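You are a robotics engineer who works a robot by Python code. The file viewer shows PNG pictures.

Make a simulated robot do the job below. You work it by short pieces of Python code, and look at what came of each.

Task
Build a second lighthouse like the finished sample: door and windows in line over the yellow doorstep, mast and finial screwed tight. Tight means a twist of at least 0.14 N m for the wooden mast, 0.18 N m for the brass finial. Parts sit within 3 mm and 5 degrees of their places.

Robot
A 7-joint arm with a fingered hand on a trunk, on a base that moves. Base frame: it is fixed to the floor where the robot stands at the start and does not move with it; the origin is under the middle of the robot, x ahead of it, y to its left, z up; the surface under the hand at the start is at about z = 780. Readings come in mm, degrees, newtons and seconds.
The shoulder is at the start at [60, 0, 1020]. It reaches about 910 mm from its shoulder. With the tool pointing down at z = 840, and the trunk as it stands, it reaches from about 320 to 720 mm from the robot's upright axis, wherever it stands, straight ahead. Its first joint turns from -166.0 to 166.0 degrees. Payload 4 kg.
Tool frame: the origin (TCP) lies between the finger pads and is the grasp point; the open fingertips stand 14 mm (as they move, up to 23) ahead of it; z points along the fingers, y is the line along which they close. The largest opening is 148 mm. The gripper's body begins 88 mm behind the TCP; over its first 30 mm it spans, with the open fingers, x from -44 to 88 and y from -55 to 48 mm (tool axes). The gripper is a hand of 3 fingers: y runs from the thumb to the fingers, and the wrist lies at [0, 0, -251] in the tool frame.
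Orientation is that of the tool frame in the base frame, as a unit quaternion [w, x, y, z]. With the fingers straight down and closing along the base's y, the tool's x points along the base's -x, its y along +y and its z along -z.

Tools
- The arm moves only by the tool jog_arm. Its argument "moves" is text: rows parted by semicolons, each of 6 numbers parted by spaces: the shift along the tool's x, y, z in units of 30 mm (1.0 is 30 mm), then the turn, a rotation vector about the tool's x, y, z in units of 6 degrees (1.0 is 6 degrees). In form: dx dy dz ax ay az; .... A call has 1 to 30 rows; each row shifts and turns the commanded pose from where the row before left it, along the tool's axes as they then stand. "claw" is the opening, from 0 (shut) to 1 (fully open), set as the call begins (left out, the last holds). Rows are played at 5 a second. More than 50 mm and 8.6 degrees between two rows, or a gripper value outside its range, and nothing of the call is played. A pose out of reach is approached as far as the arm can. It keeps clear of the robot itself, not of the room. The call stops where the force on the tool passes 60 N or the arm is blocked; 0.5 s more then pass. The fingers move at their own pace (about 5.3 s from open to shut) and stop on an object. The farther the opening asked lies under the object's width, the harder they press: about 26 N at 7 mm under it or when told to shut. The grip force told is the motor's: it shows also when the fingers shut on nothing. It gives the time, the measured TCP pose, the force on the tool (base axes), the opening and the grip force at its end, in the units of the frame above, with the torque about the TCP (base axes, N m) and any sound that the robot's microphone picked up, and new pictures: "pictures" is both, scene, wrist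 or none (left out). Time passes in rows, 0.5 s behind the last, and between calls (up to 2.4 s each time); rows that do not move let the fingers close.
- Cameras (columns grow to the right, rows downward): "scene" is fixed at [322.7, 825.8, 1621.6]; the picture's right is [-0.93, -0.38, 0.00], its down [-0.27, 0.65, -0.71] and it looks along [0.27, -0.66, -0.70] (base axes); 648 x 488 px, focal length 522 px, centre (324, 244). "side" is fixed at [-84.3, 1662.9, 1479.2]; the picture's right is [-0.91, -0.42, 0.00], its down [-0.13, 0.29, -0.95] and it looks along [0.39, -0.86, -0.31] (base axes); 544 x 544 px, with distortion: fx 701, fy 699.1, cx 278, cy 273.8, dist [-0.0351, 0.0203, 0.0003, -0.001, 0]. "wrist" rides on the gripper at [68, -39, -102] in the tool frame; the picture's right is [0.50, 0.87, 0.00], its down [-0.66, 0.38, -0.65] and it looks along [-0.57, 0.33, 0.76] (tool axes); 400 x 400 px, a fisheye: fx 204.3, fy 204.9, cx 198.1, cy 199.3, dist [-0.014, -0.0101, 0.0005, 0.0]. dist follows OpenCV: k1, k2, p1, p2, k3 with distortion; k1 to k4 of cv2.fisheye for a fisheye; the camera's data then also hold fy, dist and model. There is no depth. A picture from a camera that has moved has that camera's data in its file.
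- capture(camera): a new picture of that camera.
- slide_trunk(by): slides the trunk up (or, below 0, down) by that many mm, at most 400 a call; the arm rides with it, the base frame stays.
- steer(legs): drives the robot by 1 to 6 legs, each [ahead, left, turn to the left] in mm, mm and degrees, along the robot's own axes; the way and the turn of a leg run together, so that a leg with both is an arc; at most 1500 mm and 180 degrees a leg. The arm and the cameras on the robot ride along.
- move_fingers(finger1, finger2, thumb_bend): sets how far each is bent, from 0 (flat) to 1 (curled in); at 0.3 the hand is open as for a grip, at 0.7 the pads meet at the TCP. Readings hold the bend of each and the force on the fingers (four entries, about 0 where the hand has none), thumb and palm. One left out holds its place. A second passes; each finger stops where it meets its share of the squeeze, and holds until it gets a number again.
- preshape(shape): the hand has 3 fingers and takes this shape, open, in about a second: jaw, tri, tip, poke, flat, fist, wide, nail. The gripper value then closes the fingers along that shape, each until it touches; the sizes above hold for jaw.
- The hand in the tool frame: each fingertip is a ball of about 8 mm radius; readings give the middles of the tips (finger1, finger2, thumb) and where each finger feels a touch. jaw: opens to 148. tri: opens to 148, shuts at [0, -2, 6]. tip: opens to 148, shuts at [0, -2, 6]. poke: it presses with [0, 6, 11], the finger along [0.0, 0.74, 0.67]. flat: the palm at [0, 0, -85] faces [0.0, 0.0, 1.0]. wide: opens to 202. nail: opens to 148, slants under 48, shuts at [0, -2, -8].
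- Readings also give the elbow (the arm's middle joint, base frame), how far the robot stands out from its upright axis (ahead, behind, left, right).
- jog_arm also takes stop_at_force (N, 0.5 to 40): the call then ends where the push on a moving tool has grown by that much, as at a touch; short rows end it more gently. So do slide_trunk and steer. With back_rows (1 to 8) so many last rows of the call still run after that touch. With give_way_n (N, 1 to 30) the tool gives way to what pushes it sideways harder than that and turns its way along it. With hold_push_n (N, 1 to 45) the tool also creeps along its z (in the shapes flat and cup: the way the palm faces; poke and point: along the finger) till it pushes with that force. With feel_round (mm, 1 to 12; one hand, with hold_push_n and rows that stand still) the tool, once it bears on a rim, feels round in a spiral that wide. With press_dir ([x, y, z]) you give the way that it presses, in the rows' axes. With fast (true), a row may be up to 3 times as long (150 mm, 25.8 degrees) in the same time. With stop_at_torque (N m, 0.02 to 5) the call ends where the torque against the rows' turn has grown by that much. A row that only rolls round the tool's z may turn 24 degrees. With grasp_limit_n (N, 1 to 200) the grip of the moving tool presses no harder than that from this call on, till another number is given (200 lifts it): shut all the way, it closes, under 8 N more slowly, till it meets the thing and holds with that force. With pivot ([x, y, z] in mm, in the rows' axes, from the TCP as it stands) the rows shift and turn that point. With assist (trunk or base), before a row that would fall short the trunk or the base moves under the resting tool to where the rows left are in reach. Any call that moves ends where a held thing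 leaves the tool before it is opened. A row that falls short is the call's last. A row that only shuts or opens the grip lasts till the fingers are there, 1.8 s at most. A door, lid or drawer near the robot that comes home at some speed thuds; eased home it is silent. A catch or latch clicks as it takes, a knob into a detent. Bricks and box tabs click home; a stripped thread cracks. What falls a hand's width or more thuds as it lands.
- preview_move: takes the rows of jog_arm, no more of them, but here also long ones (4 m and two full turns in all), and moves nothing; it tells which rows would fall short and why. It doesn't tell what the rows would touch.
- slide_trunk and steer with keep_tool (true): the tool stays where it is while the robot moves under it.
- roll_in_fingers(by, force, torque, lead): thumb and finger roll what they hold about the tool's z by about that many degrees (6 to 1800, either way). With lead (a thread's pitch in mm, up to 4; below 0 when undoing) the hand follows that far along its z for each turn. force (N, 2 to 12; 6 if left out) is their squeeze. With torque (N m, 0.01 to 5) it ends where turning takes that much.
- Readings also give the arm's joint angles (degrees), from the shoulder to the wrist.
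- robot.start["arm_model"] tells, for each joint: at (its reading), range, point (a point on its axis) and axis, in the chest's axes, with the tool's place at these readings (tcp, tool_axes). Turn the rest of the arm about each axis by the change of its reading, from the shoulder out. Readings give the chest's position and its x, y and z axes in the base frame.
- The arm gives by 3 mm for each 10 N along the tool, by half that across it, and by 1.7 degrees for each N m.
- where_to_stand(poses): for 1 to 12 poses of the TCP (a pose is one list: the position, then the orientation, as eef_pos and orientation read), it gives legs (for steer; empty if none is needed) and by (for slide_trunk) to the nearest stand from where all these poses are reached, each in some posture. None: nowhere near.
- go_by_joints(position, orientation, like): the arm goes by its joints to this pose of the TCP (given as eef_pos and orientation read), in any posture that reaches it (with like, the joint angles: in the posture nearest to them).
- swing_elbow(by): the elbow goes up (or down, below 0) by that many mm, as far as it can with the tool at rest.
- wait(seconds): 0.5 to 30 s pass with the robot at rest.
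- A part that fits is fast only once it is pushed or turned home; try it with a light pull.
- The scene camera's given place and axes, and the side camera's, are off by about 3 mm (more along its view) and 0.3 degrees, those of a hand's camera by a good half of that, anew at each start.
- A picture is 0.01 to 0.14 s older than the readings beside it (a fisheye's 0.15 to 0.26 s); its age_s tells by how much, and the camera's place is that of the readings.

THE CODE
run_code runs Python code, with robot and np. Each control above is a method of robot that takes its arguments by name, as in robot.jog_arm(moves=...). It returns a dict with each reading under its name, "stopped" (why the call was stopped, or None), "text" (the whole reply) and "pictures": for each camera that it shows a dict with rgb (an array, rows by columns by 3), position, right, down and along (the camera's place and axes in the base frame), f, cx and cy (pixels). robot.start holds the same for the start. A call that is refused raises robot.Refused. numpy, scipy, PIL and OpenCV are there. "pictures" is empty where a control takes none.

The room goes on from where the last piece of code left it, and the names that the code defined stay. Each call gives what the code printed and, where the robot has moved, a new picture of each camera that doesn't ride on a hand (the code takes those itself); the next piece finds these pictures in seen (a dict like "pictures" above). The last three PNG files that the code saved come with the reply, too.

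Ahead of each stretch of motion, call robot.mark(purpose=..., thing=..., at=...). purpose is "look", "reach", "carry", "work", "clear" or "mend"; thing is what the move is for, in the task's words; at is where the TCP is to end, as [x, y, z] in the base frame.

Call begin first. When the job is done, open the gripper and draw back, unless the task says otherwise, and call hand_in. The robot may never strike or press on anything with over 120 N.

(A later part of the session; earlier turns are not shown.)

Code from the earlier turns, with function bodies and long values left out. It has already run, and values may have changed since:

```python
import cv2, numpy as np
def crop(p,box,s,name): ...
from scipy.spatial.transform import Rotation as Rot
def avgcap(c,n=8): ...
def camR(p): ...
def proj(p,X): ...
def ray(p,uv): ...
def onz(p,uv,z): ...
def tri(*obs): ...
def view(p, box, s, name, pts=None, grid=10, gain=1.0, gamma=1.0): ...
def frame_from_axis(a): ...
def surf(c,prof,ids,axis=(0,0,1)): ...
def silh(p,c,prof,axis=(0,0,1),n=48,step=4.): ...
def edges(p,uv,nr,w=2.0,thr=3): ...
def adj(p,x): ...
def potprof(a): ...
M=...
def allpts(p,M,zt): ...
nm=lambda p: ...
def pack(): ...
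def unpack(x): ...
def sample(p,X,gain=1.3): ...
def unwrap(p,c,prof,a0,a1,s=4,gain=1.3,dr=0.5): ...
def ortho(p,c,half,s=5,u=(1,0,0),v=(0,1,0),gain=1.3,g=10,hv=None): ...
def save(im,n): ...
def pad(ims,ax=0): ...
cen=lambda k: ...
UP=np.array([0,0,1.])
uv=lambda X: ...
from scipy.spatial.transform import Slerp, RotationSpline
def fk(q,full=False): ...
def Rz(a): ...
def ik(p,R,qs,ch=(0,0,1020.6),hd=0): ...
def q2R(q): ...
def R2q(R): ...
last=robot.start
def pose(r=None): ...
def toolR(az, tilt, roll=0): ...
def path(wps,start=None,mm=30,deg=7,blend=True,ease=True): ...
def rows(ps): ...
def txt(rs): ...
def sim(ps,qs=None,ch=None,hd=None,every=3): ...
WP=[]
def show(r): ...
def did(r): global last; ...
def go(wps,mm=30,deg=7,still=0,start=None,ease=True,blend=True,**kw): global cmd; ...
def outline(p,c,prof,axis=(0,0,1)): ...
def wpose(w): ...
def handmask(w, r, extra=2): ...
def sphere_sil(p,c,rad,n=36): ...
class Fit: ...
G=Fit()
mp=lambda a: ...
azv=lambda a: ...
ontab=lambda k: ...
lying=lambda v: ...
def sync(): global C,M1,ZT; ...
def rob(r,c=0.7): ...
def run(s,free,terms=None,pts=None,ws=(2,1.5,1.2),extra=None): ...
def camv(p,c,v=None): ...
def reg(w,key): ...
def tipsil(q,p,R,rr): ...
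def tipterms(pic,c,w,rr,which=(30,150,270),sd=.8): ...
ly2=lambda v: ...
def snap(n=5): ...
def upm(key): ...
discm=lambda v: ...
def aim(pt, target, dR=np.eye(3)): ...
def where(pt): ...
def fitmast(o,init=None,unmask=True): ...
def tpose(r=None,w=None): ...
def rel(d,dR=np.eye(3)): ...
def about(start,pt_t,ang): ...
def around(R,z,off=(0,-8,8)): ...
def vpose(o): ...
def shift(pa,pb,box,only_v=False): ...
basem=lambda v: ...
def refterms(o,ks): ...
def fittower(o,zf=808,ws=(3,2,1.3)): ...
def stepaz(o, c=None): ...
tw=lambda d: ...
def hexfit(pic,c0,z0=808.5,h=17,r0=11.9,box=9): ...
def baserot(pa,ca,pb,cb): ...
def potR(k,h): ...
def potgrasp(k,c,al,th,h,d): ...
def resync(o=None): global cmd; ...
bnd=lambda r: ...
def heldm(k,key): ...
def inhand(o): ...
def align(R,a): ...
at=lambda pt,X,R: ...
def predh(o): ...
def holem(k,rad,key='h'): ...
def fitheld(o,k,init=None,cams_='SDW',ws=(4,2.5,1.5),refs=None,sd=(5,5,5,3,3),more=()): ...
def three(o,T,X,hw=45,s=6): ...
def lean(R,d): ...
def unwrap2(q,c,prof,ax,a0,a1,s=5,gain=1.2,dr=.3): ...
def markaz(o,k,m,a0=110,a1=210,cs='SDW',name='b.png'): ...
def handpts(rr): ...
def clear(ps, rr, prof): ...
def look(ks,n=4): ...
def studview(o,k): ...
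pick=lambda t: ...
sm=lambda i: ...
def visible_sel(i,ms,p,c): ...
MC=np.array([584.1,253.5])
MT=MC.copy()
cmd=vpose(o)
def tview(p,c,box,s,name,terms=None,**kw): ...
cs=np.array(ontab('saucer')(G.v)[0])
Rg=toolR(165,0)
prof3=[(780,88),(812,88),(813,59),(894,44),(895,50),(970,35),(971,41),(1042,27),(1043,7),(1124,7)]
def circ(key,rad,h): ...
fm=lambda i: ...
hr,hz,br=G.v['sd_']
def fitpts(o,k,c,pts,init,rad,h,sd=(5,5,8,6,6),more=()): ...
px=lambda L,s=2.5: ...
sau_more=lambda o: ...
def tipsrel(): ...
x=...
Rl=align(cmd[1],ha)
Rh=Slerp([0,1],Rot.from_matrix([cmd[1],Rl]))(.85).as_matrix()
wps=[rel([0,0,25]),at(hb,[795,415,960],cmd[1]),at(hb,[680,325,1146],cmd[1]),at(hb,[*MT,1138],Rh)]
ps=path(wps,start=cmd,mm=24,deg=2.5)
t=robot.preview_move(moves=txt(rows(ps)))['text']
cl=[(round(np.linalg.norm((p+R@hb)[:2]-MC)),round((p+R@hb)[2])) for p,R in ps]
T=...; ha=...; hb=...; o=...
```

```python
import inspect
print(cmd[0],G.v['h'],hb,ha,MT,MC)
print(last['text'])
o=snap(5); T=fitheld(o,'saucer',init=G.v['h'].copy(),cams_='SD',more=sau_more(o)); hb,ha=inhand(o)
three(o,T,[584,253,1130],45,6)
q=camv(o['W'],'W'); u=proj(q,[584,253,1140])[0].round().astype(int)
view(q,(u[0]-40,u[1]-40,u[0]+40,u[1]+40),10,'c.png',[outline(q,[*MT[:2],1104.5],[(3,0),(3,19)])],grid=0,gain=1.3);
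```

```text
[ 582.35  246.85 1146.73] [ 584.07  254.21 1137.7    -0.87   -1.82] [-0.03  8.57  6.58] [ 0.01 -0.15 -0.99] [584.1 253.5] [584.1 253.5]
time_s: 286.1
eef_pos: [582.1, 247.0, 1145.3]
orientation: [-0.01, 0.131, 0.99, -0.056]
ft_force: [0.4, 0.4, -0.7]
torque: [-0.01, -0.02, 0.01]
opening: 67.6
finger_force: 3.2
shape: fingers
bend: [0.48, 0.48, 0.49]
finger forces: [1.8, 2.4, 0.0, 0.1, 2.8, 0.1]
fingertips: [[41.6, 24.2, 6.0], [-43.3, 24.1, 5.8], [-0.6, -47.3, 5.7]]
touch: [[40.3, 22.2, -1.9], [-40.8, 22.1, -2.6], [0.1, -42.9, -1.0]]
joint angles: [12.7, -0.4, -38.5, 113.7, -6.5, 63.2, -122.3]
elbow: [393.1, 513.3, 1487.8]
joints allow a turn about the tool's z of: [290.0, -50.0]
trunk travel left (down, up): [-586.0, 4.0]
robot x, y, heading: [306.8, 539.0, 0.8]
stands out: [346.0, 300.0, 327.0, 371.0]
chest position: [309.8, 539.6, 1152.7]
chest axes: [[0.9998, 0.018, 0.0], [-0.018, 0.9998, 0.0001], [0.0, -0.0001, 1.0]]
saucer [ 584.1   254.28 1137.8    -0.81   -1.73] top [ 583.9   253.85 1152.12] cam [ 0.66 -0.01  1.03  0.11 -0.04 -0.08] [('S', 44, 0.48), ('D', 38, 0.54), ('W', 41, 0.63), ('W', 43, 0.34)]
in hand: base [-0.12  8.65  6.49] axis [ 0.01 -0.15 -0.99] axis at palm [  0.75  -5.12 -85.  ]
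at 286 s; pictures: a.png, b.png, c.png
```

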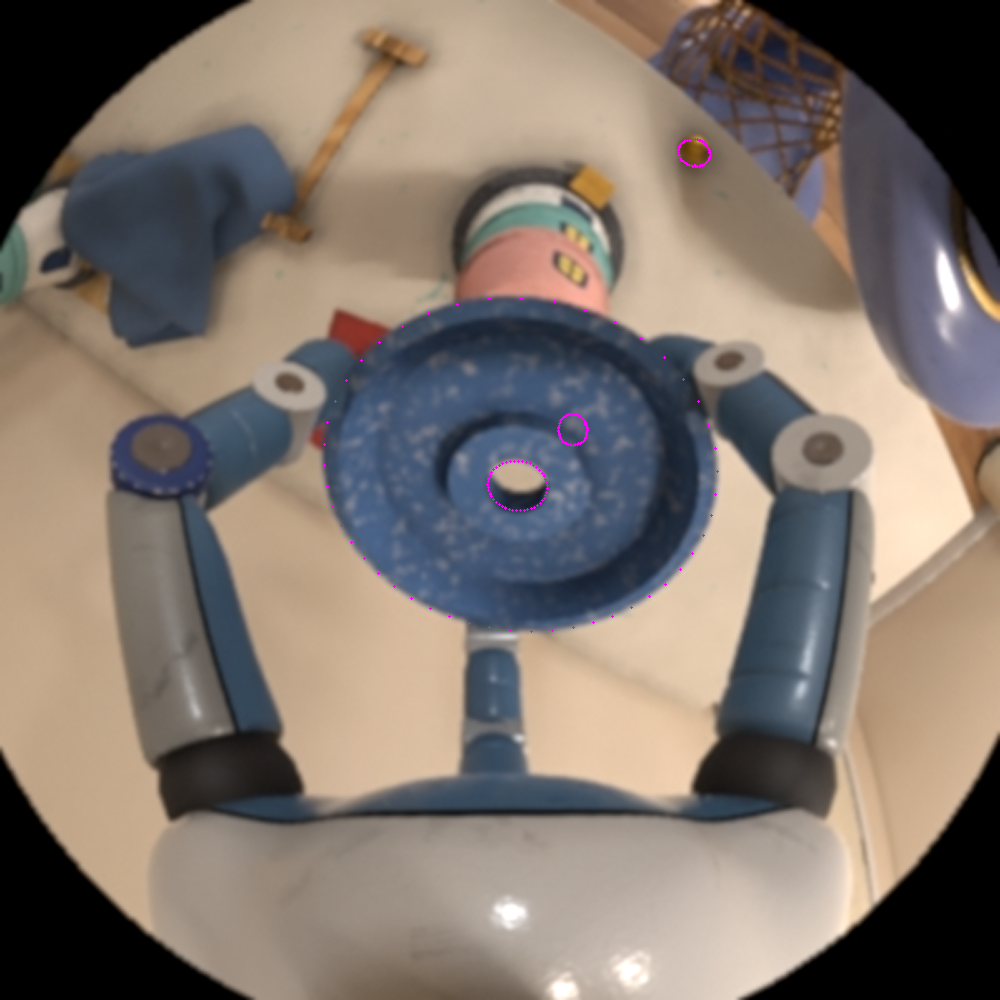

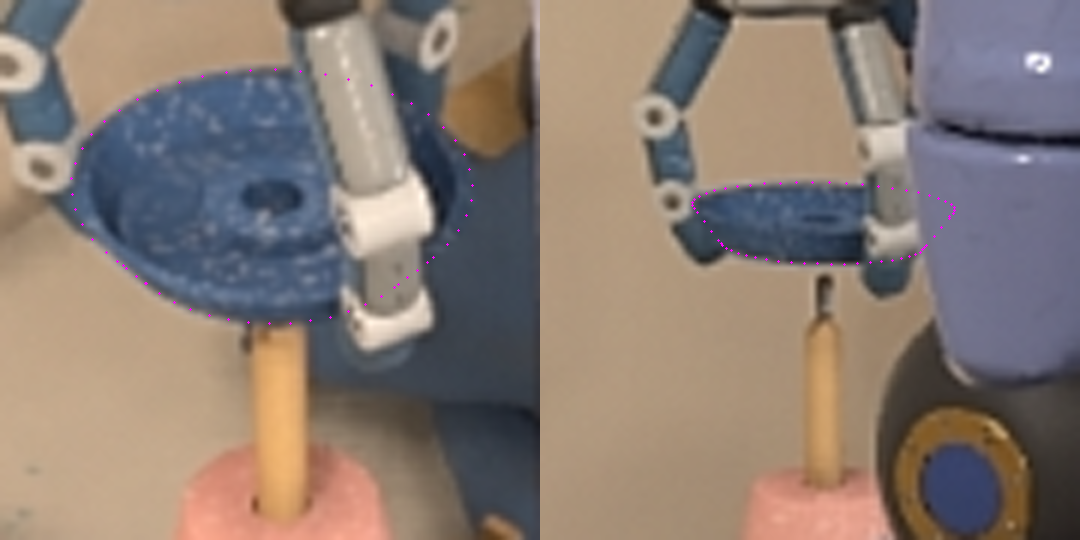

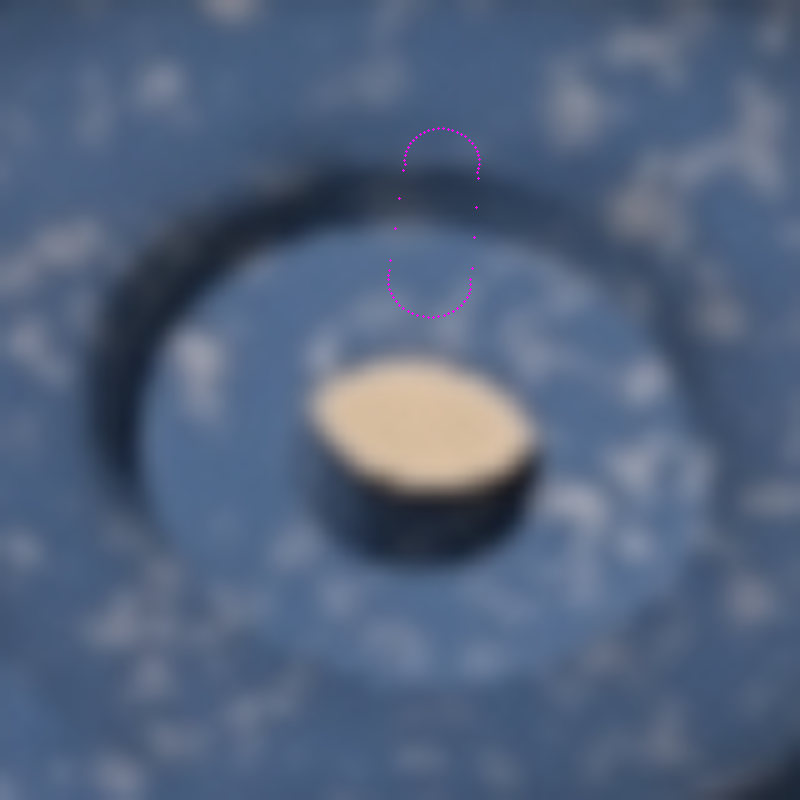

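```python
robot.mark(purpose='carry',thing='blue saucer onto the mast',at=[582,246.5,1050])
r=go([rel([0,-0.6,-28])],mm=7,still=0,stop_at_force=4)
o=snap(5); T=fitheld(o,'saucer',init=G.v['h']+[0,-.6,-28,0,0],cams_='SD',more=sau_more(o)); hb,ha=inhand(o)
three(o,T,[584,253,1110],45,6)
q=camv(o['W'],'W'); u=proj(q,[584,253,1118])[0].round().astype(int)
view(q,(u[0]-30,u[1]-30,u[0]+30,u[1]+30),12,'c.png',[outline(q,[*MT[:2],1104.5],[(3,0),(3,19)])],grid=0,gain=1.3);
```

```text
stop: None | t 287.7 pos [581.0, 245.4, 1117.3] q [-0.01, 0.131, 0.99, -0.058] F [-0.4, 0.2, -1.6] T [-0.05, 0.01, -0.05] open 67.6 grip 4.2
  bend [0.48, 0.48, 0.49] ff [1.9, 2.4, 0.0, 0.0, 2.9, 0.0] tips [[41.6, 24.2, 6.0], [-43.3, 24.1, 5.8], [-0.6, -47.3, 5.7]] J [13.3, 1.7, -38.8, 117.0, -5.4, 58.2, -123.3] chest [309.8, 539.7, 1152.7]
   {'touch': [[40.3, 21.4, -1.4], [-41.0, 22.3, -2.2], [0.0, -42.7, -1.0]], "joints allow a turn about the tool's z of": [290.0, -40.0]}
  err [-1.3 -0.9 -1.4] [-0.05 -0.21  0.13]
saucer [ 583.82  253.58 1110.45   -0.73   -1.68] top [ 583.64  253.15 1124.78] cam [ 0.24  0.08  0.48  0.05 -0.01 -0.02] [('S', 38, 0.46), ('D', 35, 0.45), ('W', 42, 0.64), ('W', 43, 0.3)]
in hand: base [-0.08  8.49  6.36] axis [ 0.01 -0.15 -0.99] axis at palm [  0.88  -5.39 -85.  ]
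at 288 s; pictures: scene, side, a.png, b.png, c.png
```

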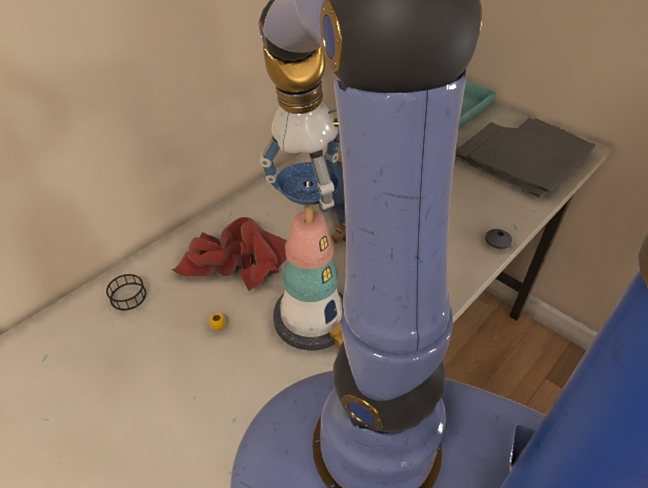

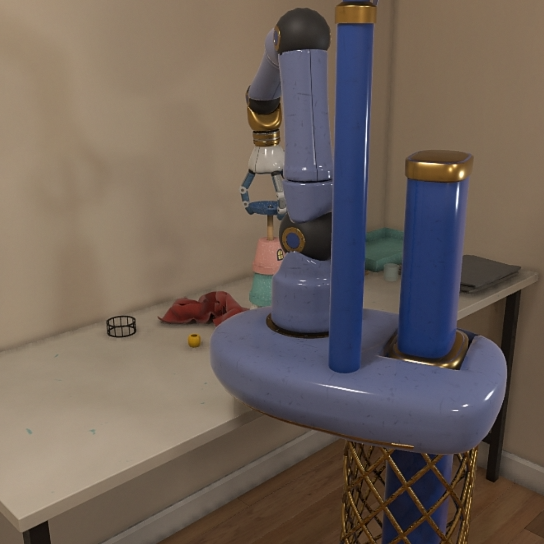

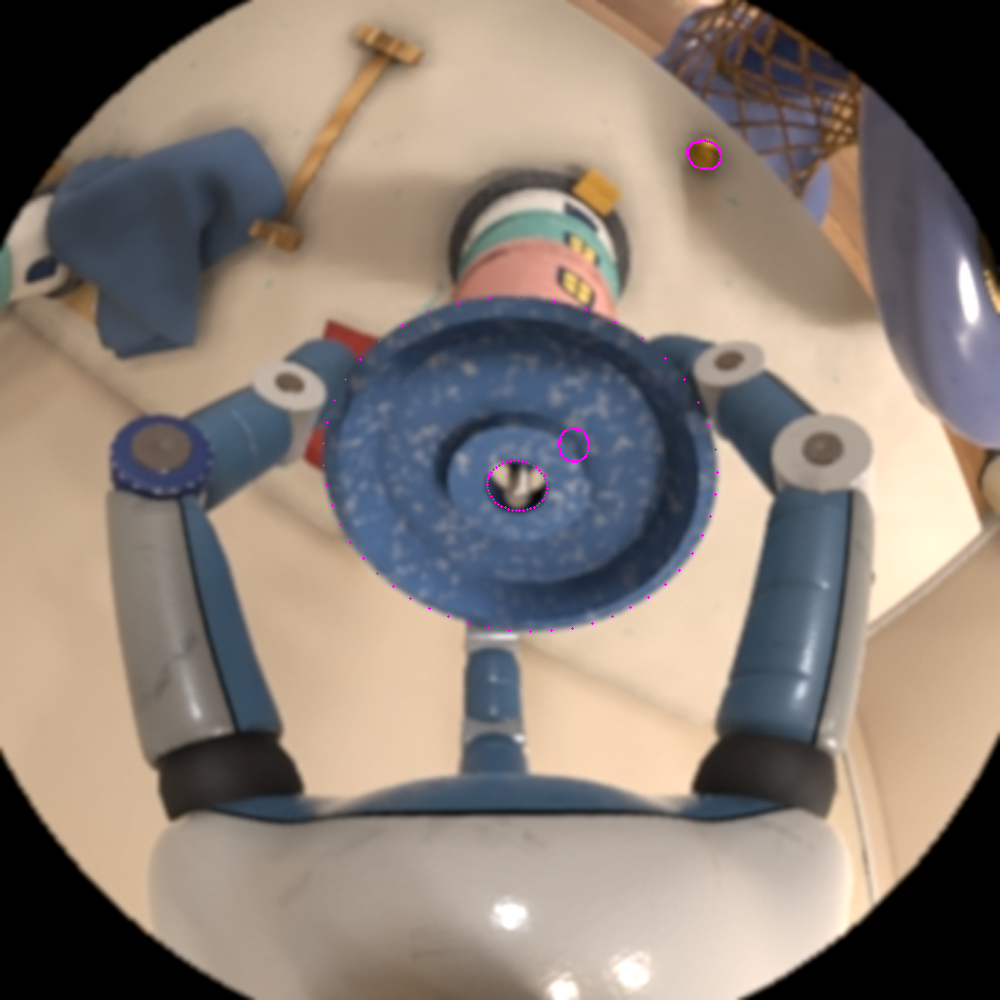

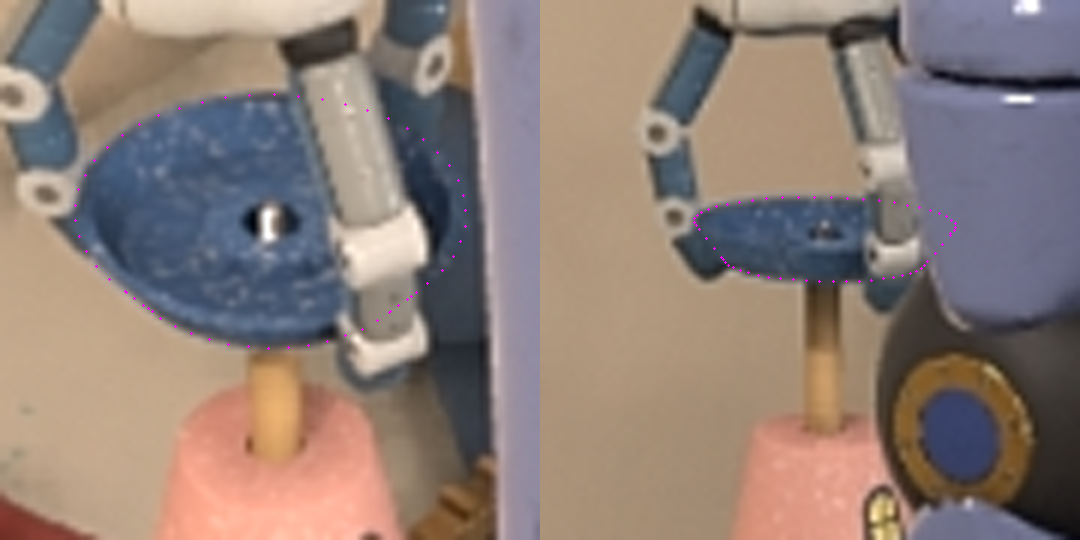

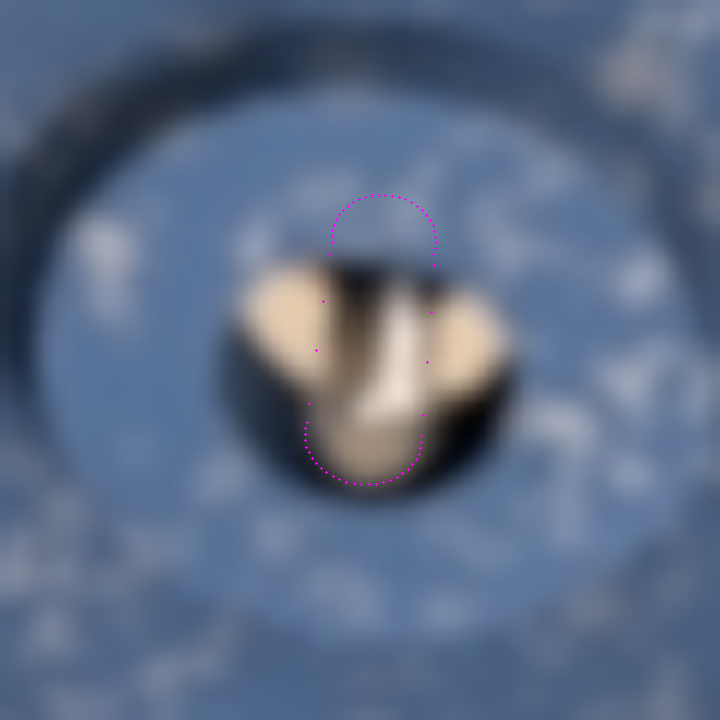

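```python
h0=G.v['h'].copy()
r=go([rel([0.3,0,-16])],mm=5,still=0,stop_at_force=4,ease=False)
o=snap(3); T=fitheld(o,'saucer',init=h0+[0,0,-16,0,0],cams_='SD',more=sau_more(o)); hb,ha=inhand(o)
if G.v['h'][2]<h0[2]-14:
    dz=G.v['h'][2]-1041.5
    r=go([rel([MT[0]-G.v['h'][0],MT[1]-G.v['h'][1],-dz])],mm=5,still=0,stop_at_force=4,ease=False)
    o=snap(4); T=fitheld(o,'saucer',init=np.r_[MT,1042.5,0,0],cams_='SD',more=sau_more(o)); hb,ha=inhand(o)
three(o,T,[584,253,1070],45,6)
```

```text
stop: None | t 288.9 pos [582.9, 245.8, 1101.4] q [-0.01, 0.131, 0.99, -0.058] F [-0.8, -0.4, -0.7] T [0.01, 0.01, -0.05] open 67.6 grip 4.2
  bend [0.48, 0.48, 0.49] ff [2.0, 2.3, 0.0, 0.0, 2.9, 0.0] tips [[41.6, 24.2, 6.0], [-43.3, 24.1, 5.8], [-0.6, -47.3, 5.7]] J [13.6, 3.2, -38.8, 118.7, -4.4, 55.3, -123.9] chest [309.8, 539.7, 1152.7]
   {'touch': [[40.2, 21.6, -2.1], [-40.7, 22.4, -1.9], [0.3, -42.7, -0.7]], "joints allow a turn about the tool's z of": [360.0, -50.0]}
  err [ 0.3 -0.5 -1.3] [-0.05 -0.21  0.13]
saucer [ 584.63  253.82 1094.76   -0.76   -1.69] top [ 584.44  253.4  1109.09] cam [ 0.37 -0.12  0.94  0.03  0.02  0.03] [('S', 43, 0.52), ('D', 38, 0.49), ('W', 33, 0.63), ('W', 43, 0.37)]
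in hand: base [-0.22  8.57  6.53] axis [ 0.01 -0.15 -0.99] axis at palm [  0.67  -5.34 -85.  ]
stop: None | t 291.5 pos [582.6, 246.0, 1048.1] q [-0.011, 0.131, 0.99, -0.058] F [-0.1, 0.0, 0.4] T [0.0, 0.04, -0.02] open 66.3 grip 2.2
  bend [0.48, 0.48, 0.49] ff [1.4, 1.7, 0.0, 0.0, 1.8, 0.0] tips [[42.2, 24.0, 6.4], [-42.2, 23.1, 5.2], [0.2, -45.8, 6.2]] J [15.7, 9.0, -38.2, 123.6, 0.0, 45.6, -127.3] chest [309.8, 539.8, 1152.7]
   {'touch': [[38.7, 21.3, -1.7], [-39.6, 20.6, 0.3], [0.3, -42.9, -4.6]], "joints allow a turn about the tool's z of": [360.0, -50.0]}
  err [ 0.5  0.1 -1.4] [-0.04 -0.1   0.12]
saucer [ 584.73  253.9  1042.97   -0.47   -0.64] top [ 584.61  253.74 1057.3 ] cam [ 0.21  0.14  0.45  0.07  0.01 -0.04] [('S', 34, 0.46), ('D', 44, 0.52), ('W', 29, 0.61), ('W', 39, 0.32)]
in hand: base [0.19 8.7  5.24] axis [ 0.01 -0.13 -0.99] axis at palm [  1.28  -3.37 -85.  ]
at 292 s; pictures: scene, side, a.png, b.png
```

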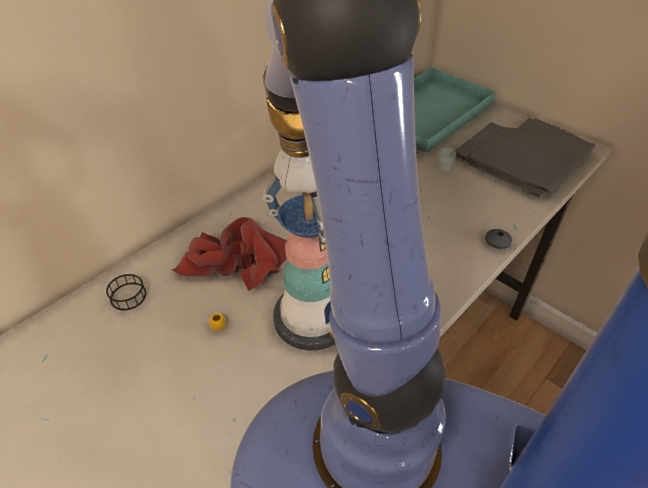

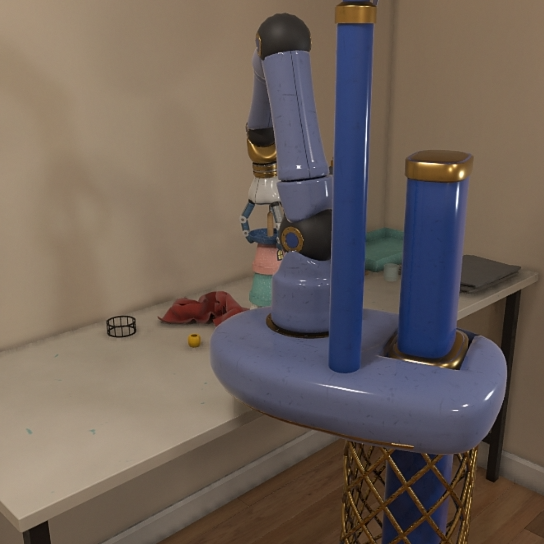

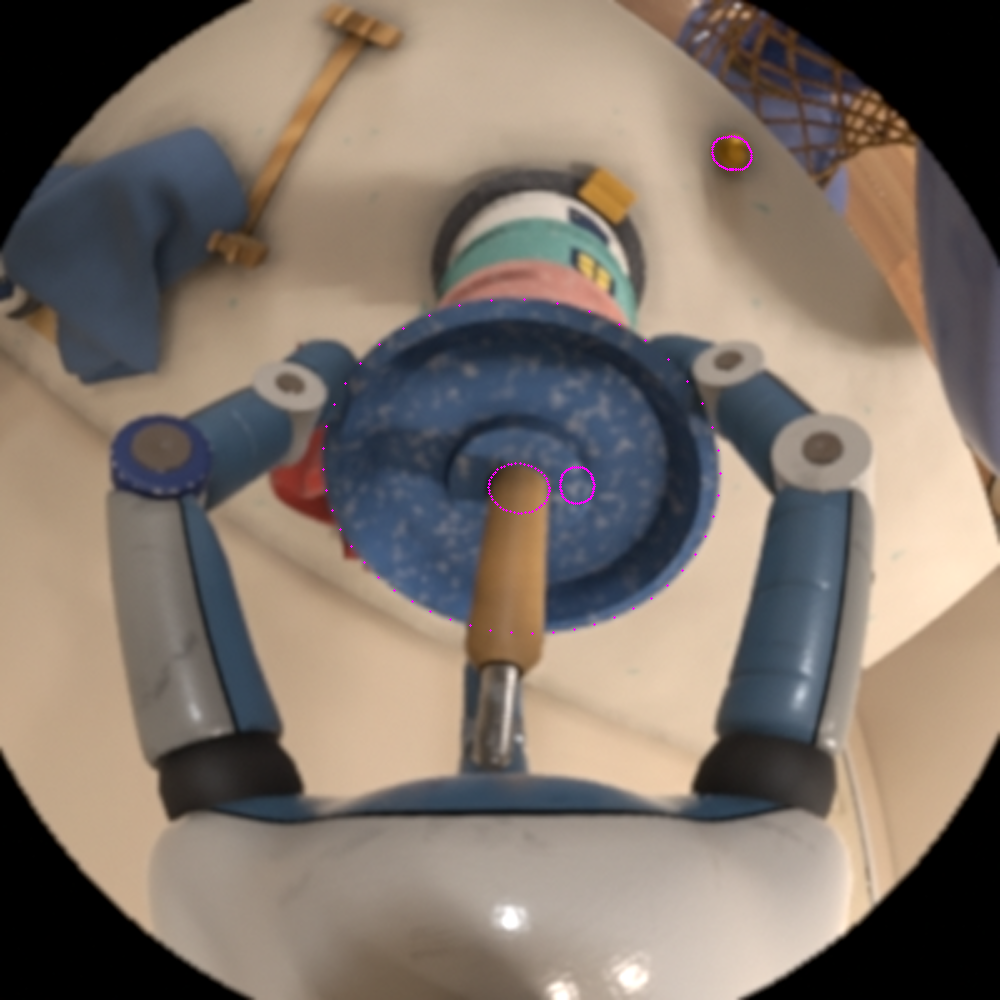

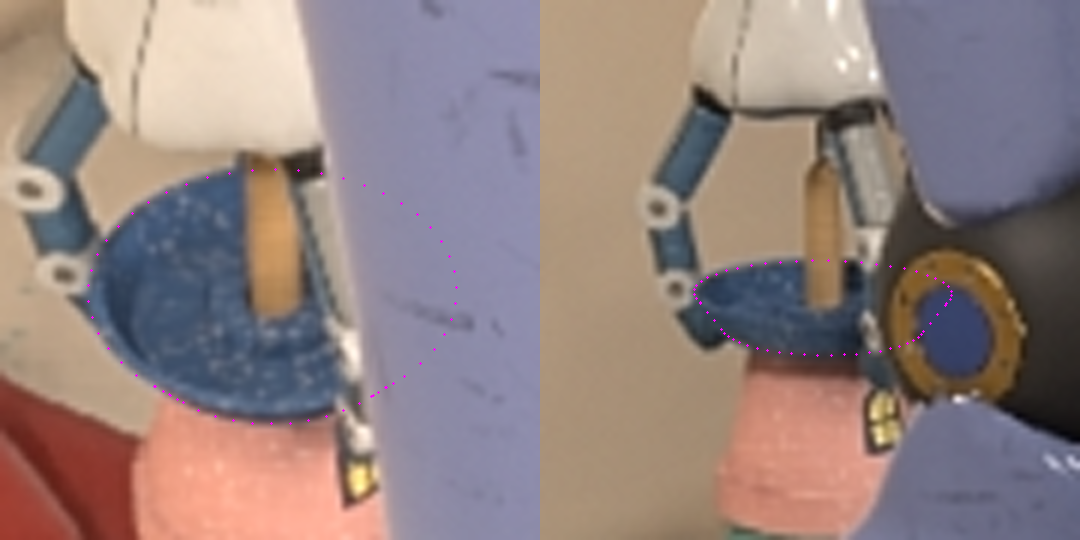

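```python
print(prof3)
RC=np.array([957.4,345.])
for az in (165,180,195):
    Rr=toolR(az,0)
    wps=[rel([0,0,50]),(np.array([590,252,1155]),cmd[1]),(np.array([720,285,1150]),toolR((az+165)/2,0)),(np.r_[RC-[15,4],950],Rr),(np.r_[RC,865],Rr)]
    ps=path(wps,start=cmd,mm=30); sim(ps,every=6); print(clear(ps,68,prof3))
ims=[]
for c in 'SD':
    u=proj(o[c],[*RC,795])[0].round().astype(int); ims.append(view(camv(o[c],c),(u[0]-26,u[1]-26,u[0]+26,u[1]+26),10,None,None,grid=0,gain=1.3))
save(pad(ims,1),'a.png')
```

```text
[(780, 88), (812, 88), (813, 59), (894, 44), (895, 50), (970, 35), (971, 41), (1042, 27), (1043, 7), (1124, 7)]
0 [ 582.  246. 1049.] [  16.    9.  -38.  124.   -0.   46. -127.] 0.0 elbow [ 442.  498. 1481.]
6 [ 642.  267. 1154.] [  11.    6.  -35.  106.    0.   68. -120.] 0.0 elbow [ 429.  508. 1485.]
12 [ 806.  307. 1116.] [   9.   28.  -28.   84.   13.   72. -113.] 0.0 elbow [ 551.  496. 1436.]
18 [924. 336. 991.] [   9.   52.  -23.   64.   20.   67. -106.] 0.0 elbow [ 650.  485. 1335.]
23 [957. 345. 865.] [  10.   68.  -21.   54.   22.   61. -104.] 0.0 elbow [ 689.  475. 1245.]
[21, 28, 42, 47, 49, 45, 49, 64, 85, 110, 135, 151, 160, 170, 183, 197, 213, 226, 233, 241, 244, 245, 245, 246]
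0 [ 582.  246. 1049.] [  16.    9.  -38.  124.   -0.   46. -127.] 0.0 elbow [ 442.  498. 1481.]
6 [ 642.  267. 1154.] [  12.    6.  -35.  106.    0.   67. -124.] 0.0 elbow [ 428.  508. 1485.]
12 [ 806.  307. 1116.] [  10.   28.  -27.   84.   13.   71. -123.] 0.0 elbow [ 550.  495. 1436.]
18 [924. 336. 991.] [  10.   52.  -22.   64.   18.   67. -119.] 0.0 elbow [ 649.  483. 1336.]
23 [957. 345. 865.] [  11.   68.  -19.   54.   20.   60. -118.] 0.0 elbow [ 688.  472. 1246.]
[21, 28, 42, 47, 49, 44, 46, 59, 78, 101, 125, 149, 162, 173, 186, 200, 216, 229, 237, 245, 249, 250, 247, 245]
0 [ 582.  246. 1049.] [  16.    9.  -38.  124.   -0.   46. -127.] 0.0 elbow [ 442.  498. 1481.]
6 [ 641.  266. 1154.] [  12.    5.  -35.  106.    0.   67. -127.] 0.0 elbow [ 427.  509. 1485.]
12 [ 806.  307. 1117.] [  11.   27.  -26.   84.   12.   71. -132.] 0.0 elbow [ 548.  493. 1437.]
18 [924. 336. 992.] [  11.   51.  -20.   64.   17.   67. -132.] 0.0 elbow [ 648.  480. 1337.]
23 [957. 345. 865.] [  12.   68.  -17.   54.   19.   60. -132.] 0.0 elbow [ 687.  469. 1247.]
[21, 28, 42, 47, 49, 43, 42, 53, 70, 92, 115, 138, 158, 173, 189, 205, 219, 231, 242, 252, 247, 241, 236, 233]
at 292 s; pictures: a.png
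```

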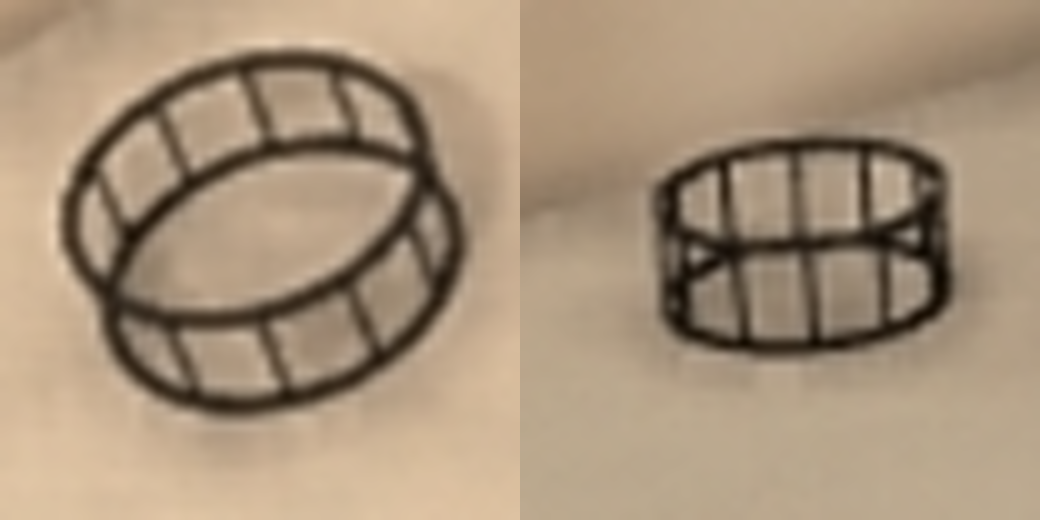

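```python
print(len(WP))
X=np.array([636.7,-313.4,1090]); cand=[]
for i,w in enumerate(WP):
    if isinstance(w,dict) and 'W' in w:
        q=w['W']; u=proj(q,X)[0]; d=np.linalg.norm(q['position']-X)
        print(i,u.round(),round(d),np.round(q['position']))
    else: print(i,type(w))
ims=[]
oo=[w for w in WP if isinstance(w,dict) and 'S' in w][0]
for X_ in (X,[453.5,-342.1,802]):
  row=[]
  for c in 'SD':
    u=proj(oo[c],X_)[0].round().astype(int); row.append(view(oo[c],(u[0]-26,max(0,u[1]-26),u[0]+26,u[1]+26),10,None,None,grid=0,gain=1.4))
  ims.append(pad(row,1))
save(pad(ims,0),'a.png')
```

```text
56
0 [-57. 320.] 430 [419.  45. 995.]
1 [-60. 355.] 452 [422.  44. 915.]
2 [-58. 356.] 449 [419.  39. 916.]
3 [-57. 358.] 448 [418.  36. 915.]
4 [171. 526.] 453 [ 555.  132. 1071.]
5 [180. 523.] 449 [ 558.  128. 1059.]
6 [180. 523.] 449 [ 558.  128. 1059.]
7 [179. 524.] 451 [ 556.  129. 1059.]
8 [406. 461.] 497 [ 488.  160. 1059.]
9 [405. 463.] 497 [ 491.  161. 1059.]
10 [404. 463.] 496 [ 491.  160. 1061.]
11 [404. 463.] 497 [ 493.  161. 1060.]
12 [410. 459.] 497 [ 492.  160. 1050.]
13 [445. 341.] 566 [ 457.  222. 1050.]
14 [443. 343.] 554 [ 461.  211. 1059.]
15 [ 58. 308.] 633 [ 509.  298. 1198.]
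16 [ 58. 309.] 632 [ 511.  297. 1196.]
17 [ 61. 310.] 634 [ 512.  300. 1190.]
18 [ 73. 316.] 642 [ 517.  310. 1191.]
19 [ 69. 316.] 641 [ 528.  310. 1191.]
20 [ 69. 317.] 643 [ 526.  312. 1190.]
21 [165. 341.] 657 [ 561.  331. 1189.]
22 [213. 343.] 656 [ 580.  333. 1188.]
23 [213. 343.] 658 [ 580.  335. 1188.]
24 [446. 247.] 349 [522.   1. 991.]
25 [453. 273.] 369 [523.   5. 942.]
26 [450. 244.] 354 [511.   1. 986.]
27 [-29. 289.] 578 [ 467.  228. 1200.]
28 [-30. 300.] 575 [ 467.  230. 1176.]
29 [-20. 376.] 576 [469. 228. 989.]
30 [-25. 365.] 579 [471. 231. 986.]
31 [-23. 371.] 583 [470. 233. 972.]
32 [-32. 375.] 774 [489. 436. 966.]
33 [-33. 373.] 775 [490. 438. 970.]
34 [165. 307.] 678 [ 508.  343. 1198.]
35 [167. 314.] 673 [ 509.  342. 1179.]
36 [179. 350.] 668 [ 511.  342. 1066.]
37 [178. 356.] 668 [ 514.  342. 1050.]
38 [363. 385.] 382 [ 288. -191.  994.]
39 [361. 406.] 390 [ 291. -192.  955.]
40 [361. 406.] 390 [ 291. -192.  955.]
41 [240. 271.] 502 [ 198. -256. 1327.]
42 [ 12. 228.] 658 [ 512.  287. 1328.]
43 [ -3. 256.] 622 [ 512.  282. 1220.]
44 [-13. 279.] 609 [ 513.  281. 1145.]
45 [-129.  139.] 755 [755. 418. 942.]
46 [-132.  148.] 765 [754. 418. 902.]
47 [-132.  148.] 765 [754. 418. 902.]
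48 [-117.  108.] 765 [760. 429. 951.]
49 [-133.  149.] 765 [756. 418. 899.]
50 [-133.  150.] 769 [755. 422. 899.]
51 [-45. 134.] 589 [ 509.  238. 1252.]
52 [-45. 134.] 589 [ 509.  238. 1252.]
53 [-52. 139.] 581 [ 510.  238. 1224.]
54 [-56. 143.] 578 [ 510.  238. 1209.]
55 [-70. 155.] 569 [ 511.  238. 1156.]
at 292 s; pictures: a.png
```

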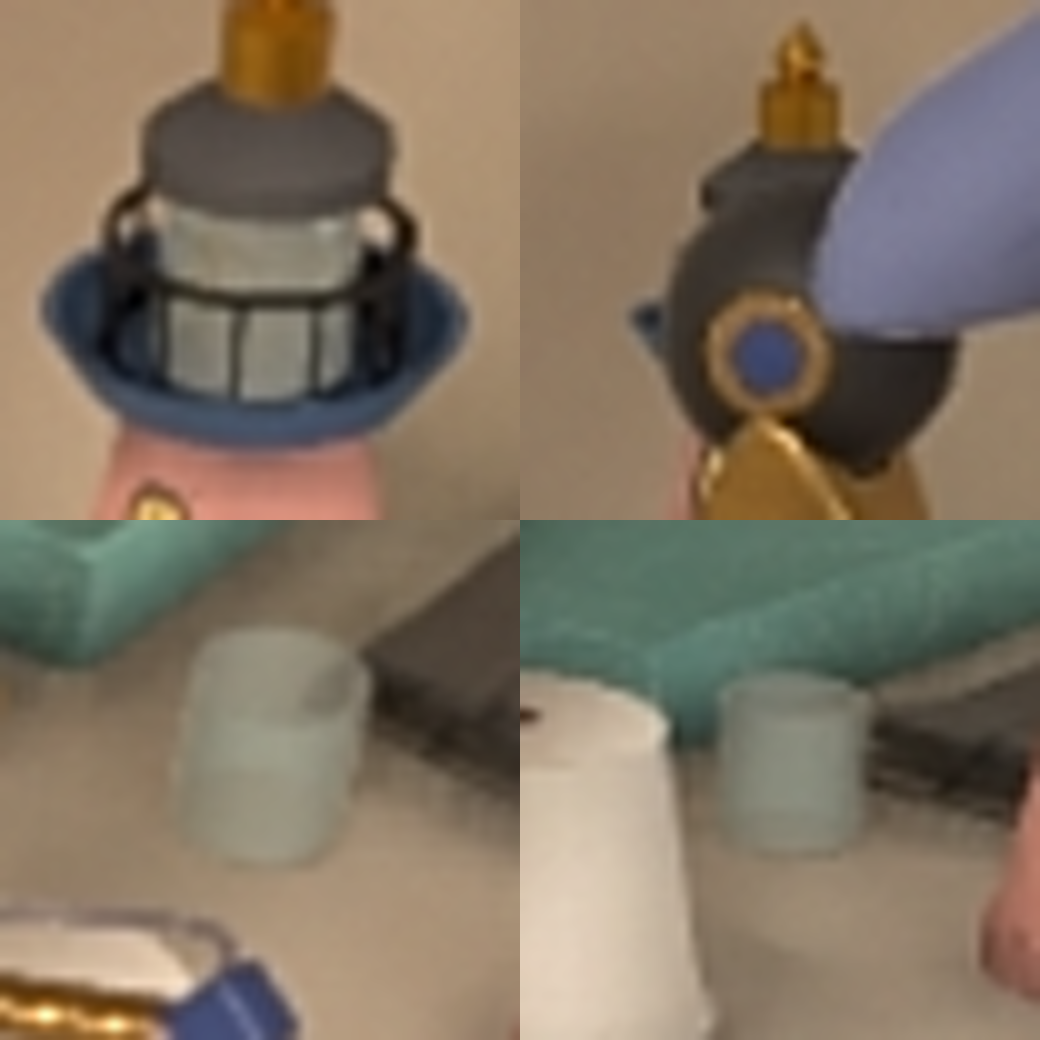

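```python
ims=[]
X=np.array([636.7,-313.4,1085])
for c in 'SD':
    u=proj(oo[c],X)[0].round().astype(int); hw=24
    st=np.array([np.asarray(w[c]['rgb'],float)[max(0,u[1]-hw):u[1]+hw,u[0]-hw:u[0]+hw] for w in WP if c in w])
    med=np.median(st,0); e=np.abs(st-med).mean((1,2,3)); print(c,np.sort(e).round(1))
    if c=='D':
        mont=pad([cv2.resize(s.astype(np.uint8),None,fx=2,fy=2) for s in st[::5]],1); save(mont,'b.png')
    m=st[e<np.percentile(e,35)].mean(0)
    g=m.mean(-1,keepdims=True); ref=m[hw-4:hw+6,hw-7:hw+7].mean((0,1)); ch=m/g-ref/ref.mean()
    a=np.clip(m*1.6,0,255); b=np.clip(150*(1+ch*7),0,255)
    ims.append(pad([cv2.resize(i.astype(np.uint8),None,fx=11,fy=11,interpolation=cv2.INTER_CUBIC) for i in (a,b)],1))
save(pad(ims,0),'a.png')
```

```text
S [ 1.5  1.5  1.6  1.6  1.7  1.8  2.   2.   2.2  2.2  2.2  2.2  2.2  2.3  2.3  2.3  2.3  2.3  2.5  2.5  2.6  2.6  2.7  2.7  2.7  2.7  2.7  2.7  2.7
  3.7  3.7  3.7  3.7  3.8  3.8 14.6 14.9 17.1 18.  18.3 18.9 19.6 20.5 21.5 21.7 26.4 29.8 29.9 30.7 31.3 33.2 33.2 33.6 34.  34.2 34.3]
D [ 1.9  2.   2.   2.   2.   2.   2.   2.1  2.1  2.3  2.5  2.5  2.5  2.5  2.6  2.6  2.6  2.6  2.7  3.3  3.3  3.3  5.4  5.5  5.8  5.8  5.8  6.2  6.8
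  8.4  9.1  9.1  9.1 10.6 13.9 14.4 15.4 18.  18.2 19.3 21.8 21.8 21.8 21.8 21.8 21.9 23.6 24.1 31.2 31.9 32.1 32.1 32.2 32.4 32.6 32.7]
at 292 s; pictures: b.png, a.png
```

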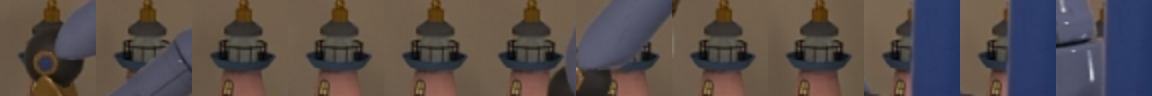

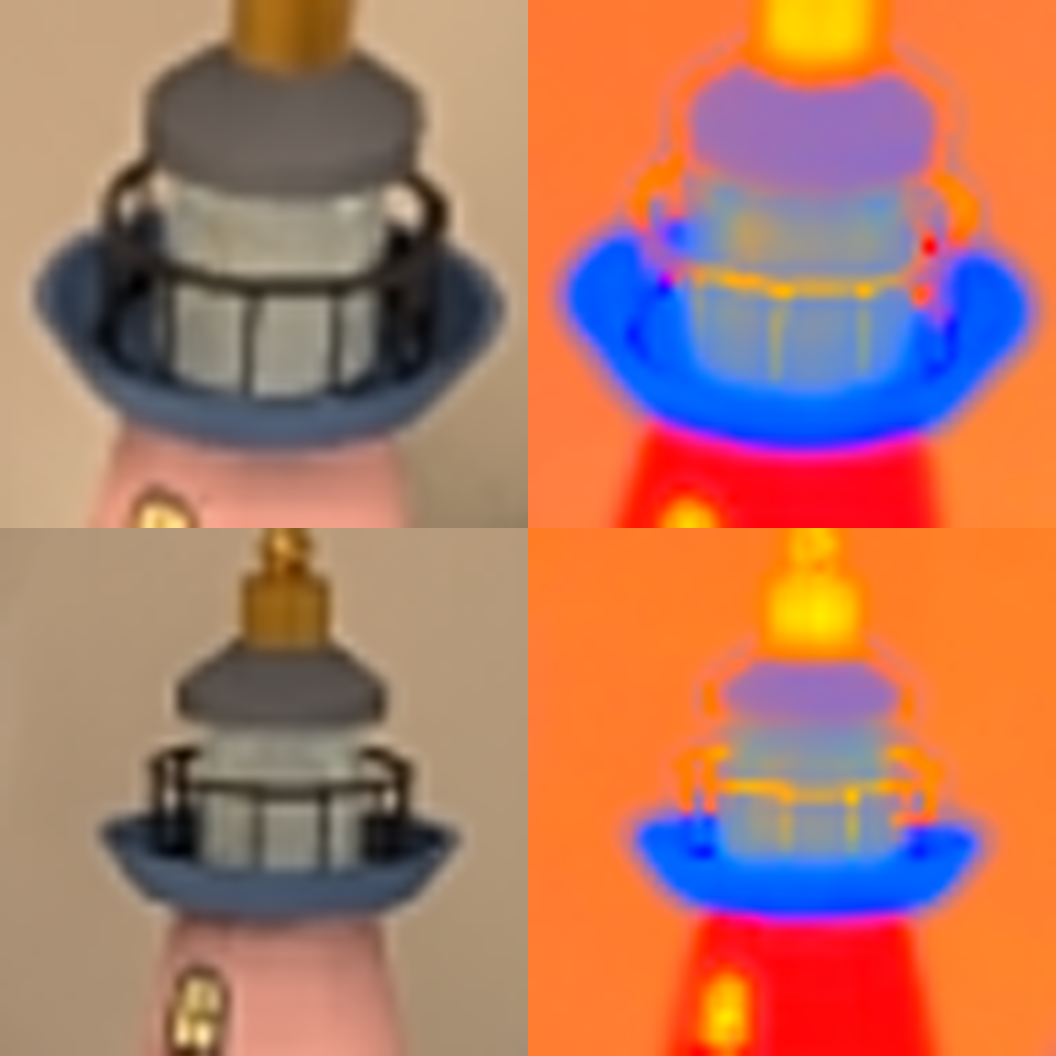

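```python
prof4=[(780,88),(812,88),(813,59),(894,44),(895,50),(970,35),(971,41),(1042,27),(1043,40),(1057,50),(1058,7),(1124,7)]
BC=G.v['bead'][:2].copy(); print(G.v['bead'],M['bead'][1](G.v['bead'][2:]))
Rb=toolR(120,0)
p1=(np.array([584,252,1150.]),toolR(160,0))
ps=path([(np.array([680,315,1140]),toolR(140,0)),(np.r_[BC+[8,8],1000],Rb),(np.r_[BC,850],Rb)],start=p1,mm=30); sim(ps,every=4); print(clear(ps,66,prof4))
robot.mark(purpose='clear',thing='blue saucer',at=p1[0].tolist())
r=did(robot.jog_arm(moves='0 0 0 0 0 0',claw=0.8))
r=go([rel([0,1,40]),p1],mm=18)
robot.mark(purpose='reach',thing='yellow lamp bead',at=[*BC.round(1),798.5])
r=go([(np.array([680,315,1140]),toolR(140,0)),(np.r_[BC+[8,8],1000],Rb),(np.r_[BC,840],Rb)],mm=30,claw=0.36)
o=look(['bead','fin'])
```

```text
[746.78 339.97  14.81  26.15] [(np.float64(8.885668159063261), 0), (np.float64(13.772785646548057), np.float64(5.229942131557906)), (np.float64(14.809446931772102), np.float64(13.074855328894765)), (np.float64(13.772785646548057), np.float64(20.919768526231625)), (np.float64(8.885668159063261), np.float64(26.14971065778953))]
0 [ 584.  252. 1150.] [  16.    2.  -39.  110.    1.   68. -125.] 0.0 elbow [ 403.  508. 1488.]
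4 [ 668.  308. 1143.] [  8.   6. -33. 108.   3.  67. -94.] 0.0 elbow [ 432.  513. 1485.]
8 [ 739.  342. 1065.] [  4.  19. -31. 107.  11.  57. -76.] 0.0 elbow [ 506.  516. 1462.]
12 [754. 348. 951.] [  6.  32. -26. 111.  21.  41. -74.] 0.0 elbow [ 573.  505. 1421.]
16 [747. 340. 850.] [ 14.  44. -18. 112.  28.  28. -81.] 0.0 elbow [ 620.  471. 1370.]
[51, 43, 25, 19, 30, 49, 53, 48, 52, 60, 70, 76, 74, 69, 61, 48, 35]
stop: None | t 293.2 pos [582.6, 246.0, 1048.2] q [-0.01, 0.131, 0.99, -0.058] F [0.0, 0.1, -0.3] T [0.01, 0.02, -0.03] open 116.5 grip 0.0
  bend [0.38, 0.38, 0.39] ff [0.0, 0.1, 0.0, 0.0, 0.1, 0.1] tips [[58.5, 32.8, 5.4], [-58.2, 33.9, 5.5], [0.2, -67.4, 6.6]] J [15.7, 9.0, -38.2, 123.6, 0.0, 45.6, -127.4] chest [309.8, 539.8, 1152.7]
   {'mean force': [0.14, 0.02, 0.08], "joints allow a turn about the tool's z of": [360.0, -50.0]}
stop: None | t 295.1 pos [581.1, 251.9, 1148.7] q [0.0, 0.173, 0.985, 0.0] F [0.1, 0.4, 0.5] T [-0.01, 0.01, 0.0] open 116.5 grip 0.0
  bend [0.38, 0.38, 0.39] ff [0.1, 0.0, 0.1, 0.2, 0.0, 0.1] tips [[59.1, 33.1, 6.2], [-58.2, 33.9, 5.5], [0.2, -67.4, 6.6]] J [16.5, 1.7, -39.1, 110.7, 1.2, 68.0, -125.1] chest [309.8, 539.7, 1152.7]
   {"joints allow a turn about the tool's z of": [360.0, -40.0]}
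  err [-2.9 -0.1 -1.3] [-0.    0.    0.08]
stop: None | t 298.7 pos [746.8, 341.0, 840.9] q [-0.001, 0.498, 0.867, 0.001] F [0.2, -0.3, -0.3] T [0.03, -0.02, 0.01] open 53.6 grip 0.0
  bend [0.56, 0.56, 0.55] ff [0.0, 0.0, 0.1, 0.1, 0.1, 0.0] tips [[29.8, 17.4, 5.5], [-28.7, 16.7, 4.9], [0.1, -35.3, 5.8]] J [13.4, 45.4, -19.0, 111.7, 30.1, 27.8, -83.4] chest [309.7, 540.5, 1151.9]
   {"joints allow a turn about the tool's z of": [280.0, -170.0]}
  err [0.  1.  0.9] [0.16 0.04 0.25]
[-0.2   0.48  0.23  0.06  0.02  0.01] pose-cmd [0.27 0.76 2.37] [-0.06  0.01  0.4 ] [('W', 37, 0.36)]
at 299 s; pictures: scene, side, a.png
```

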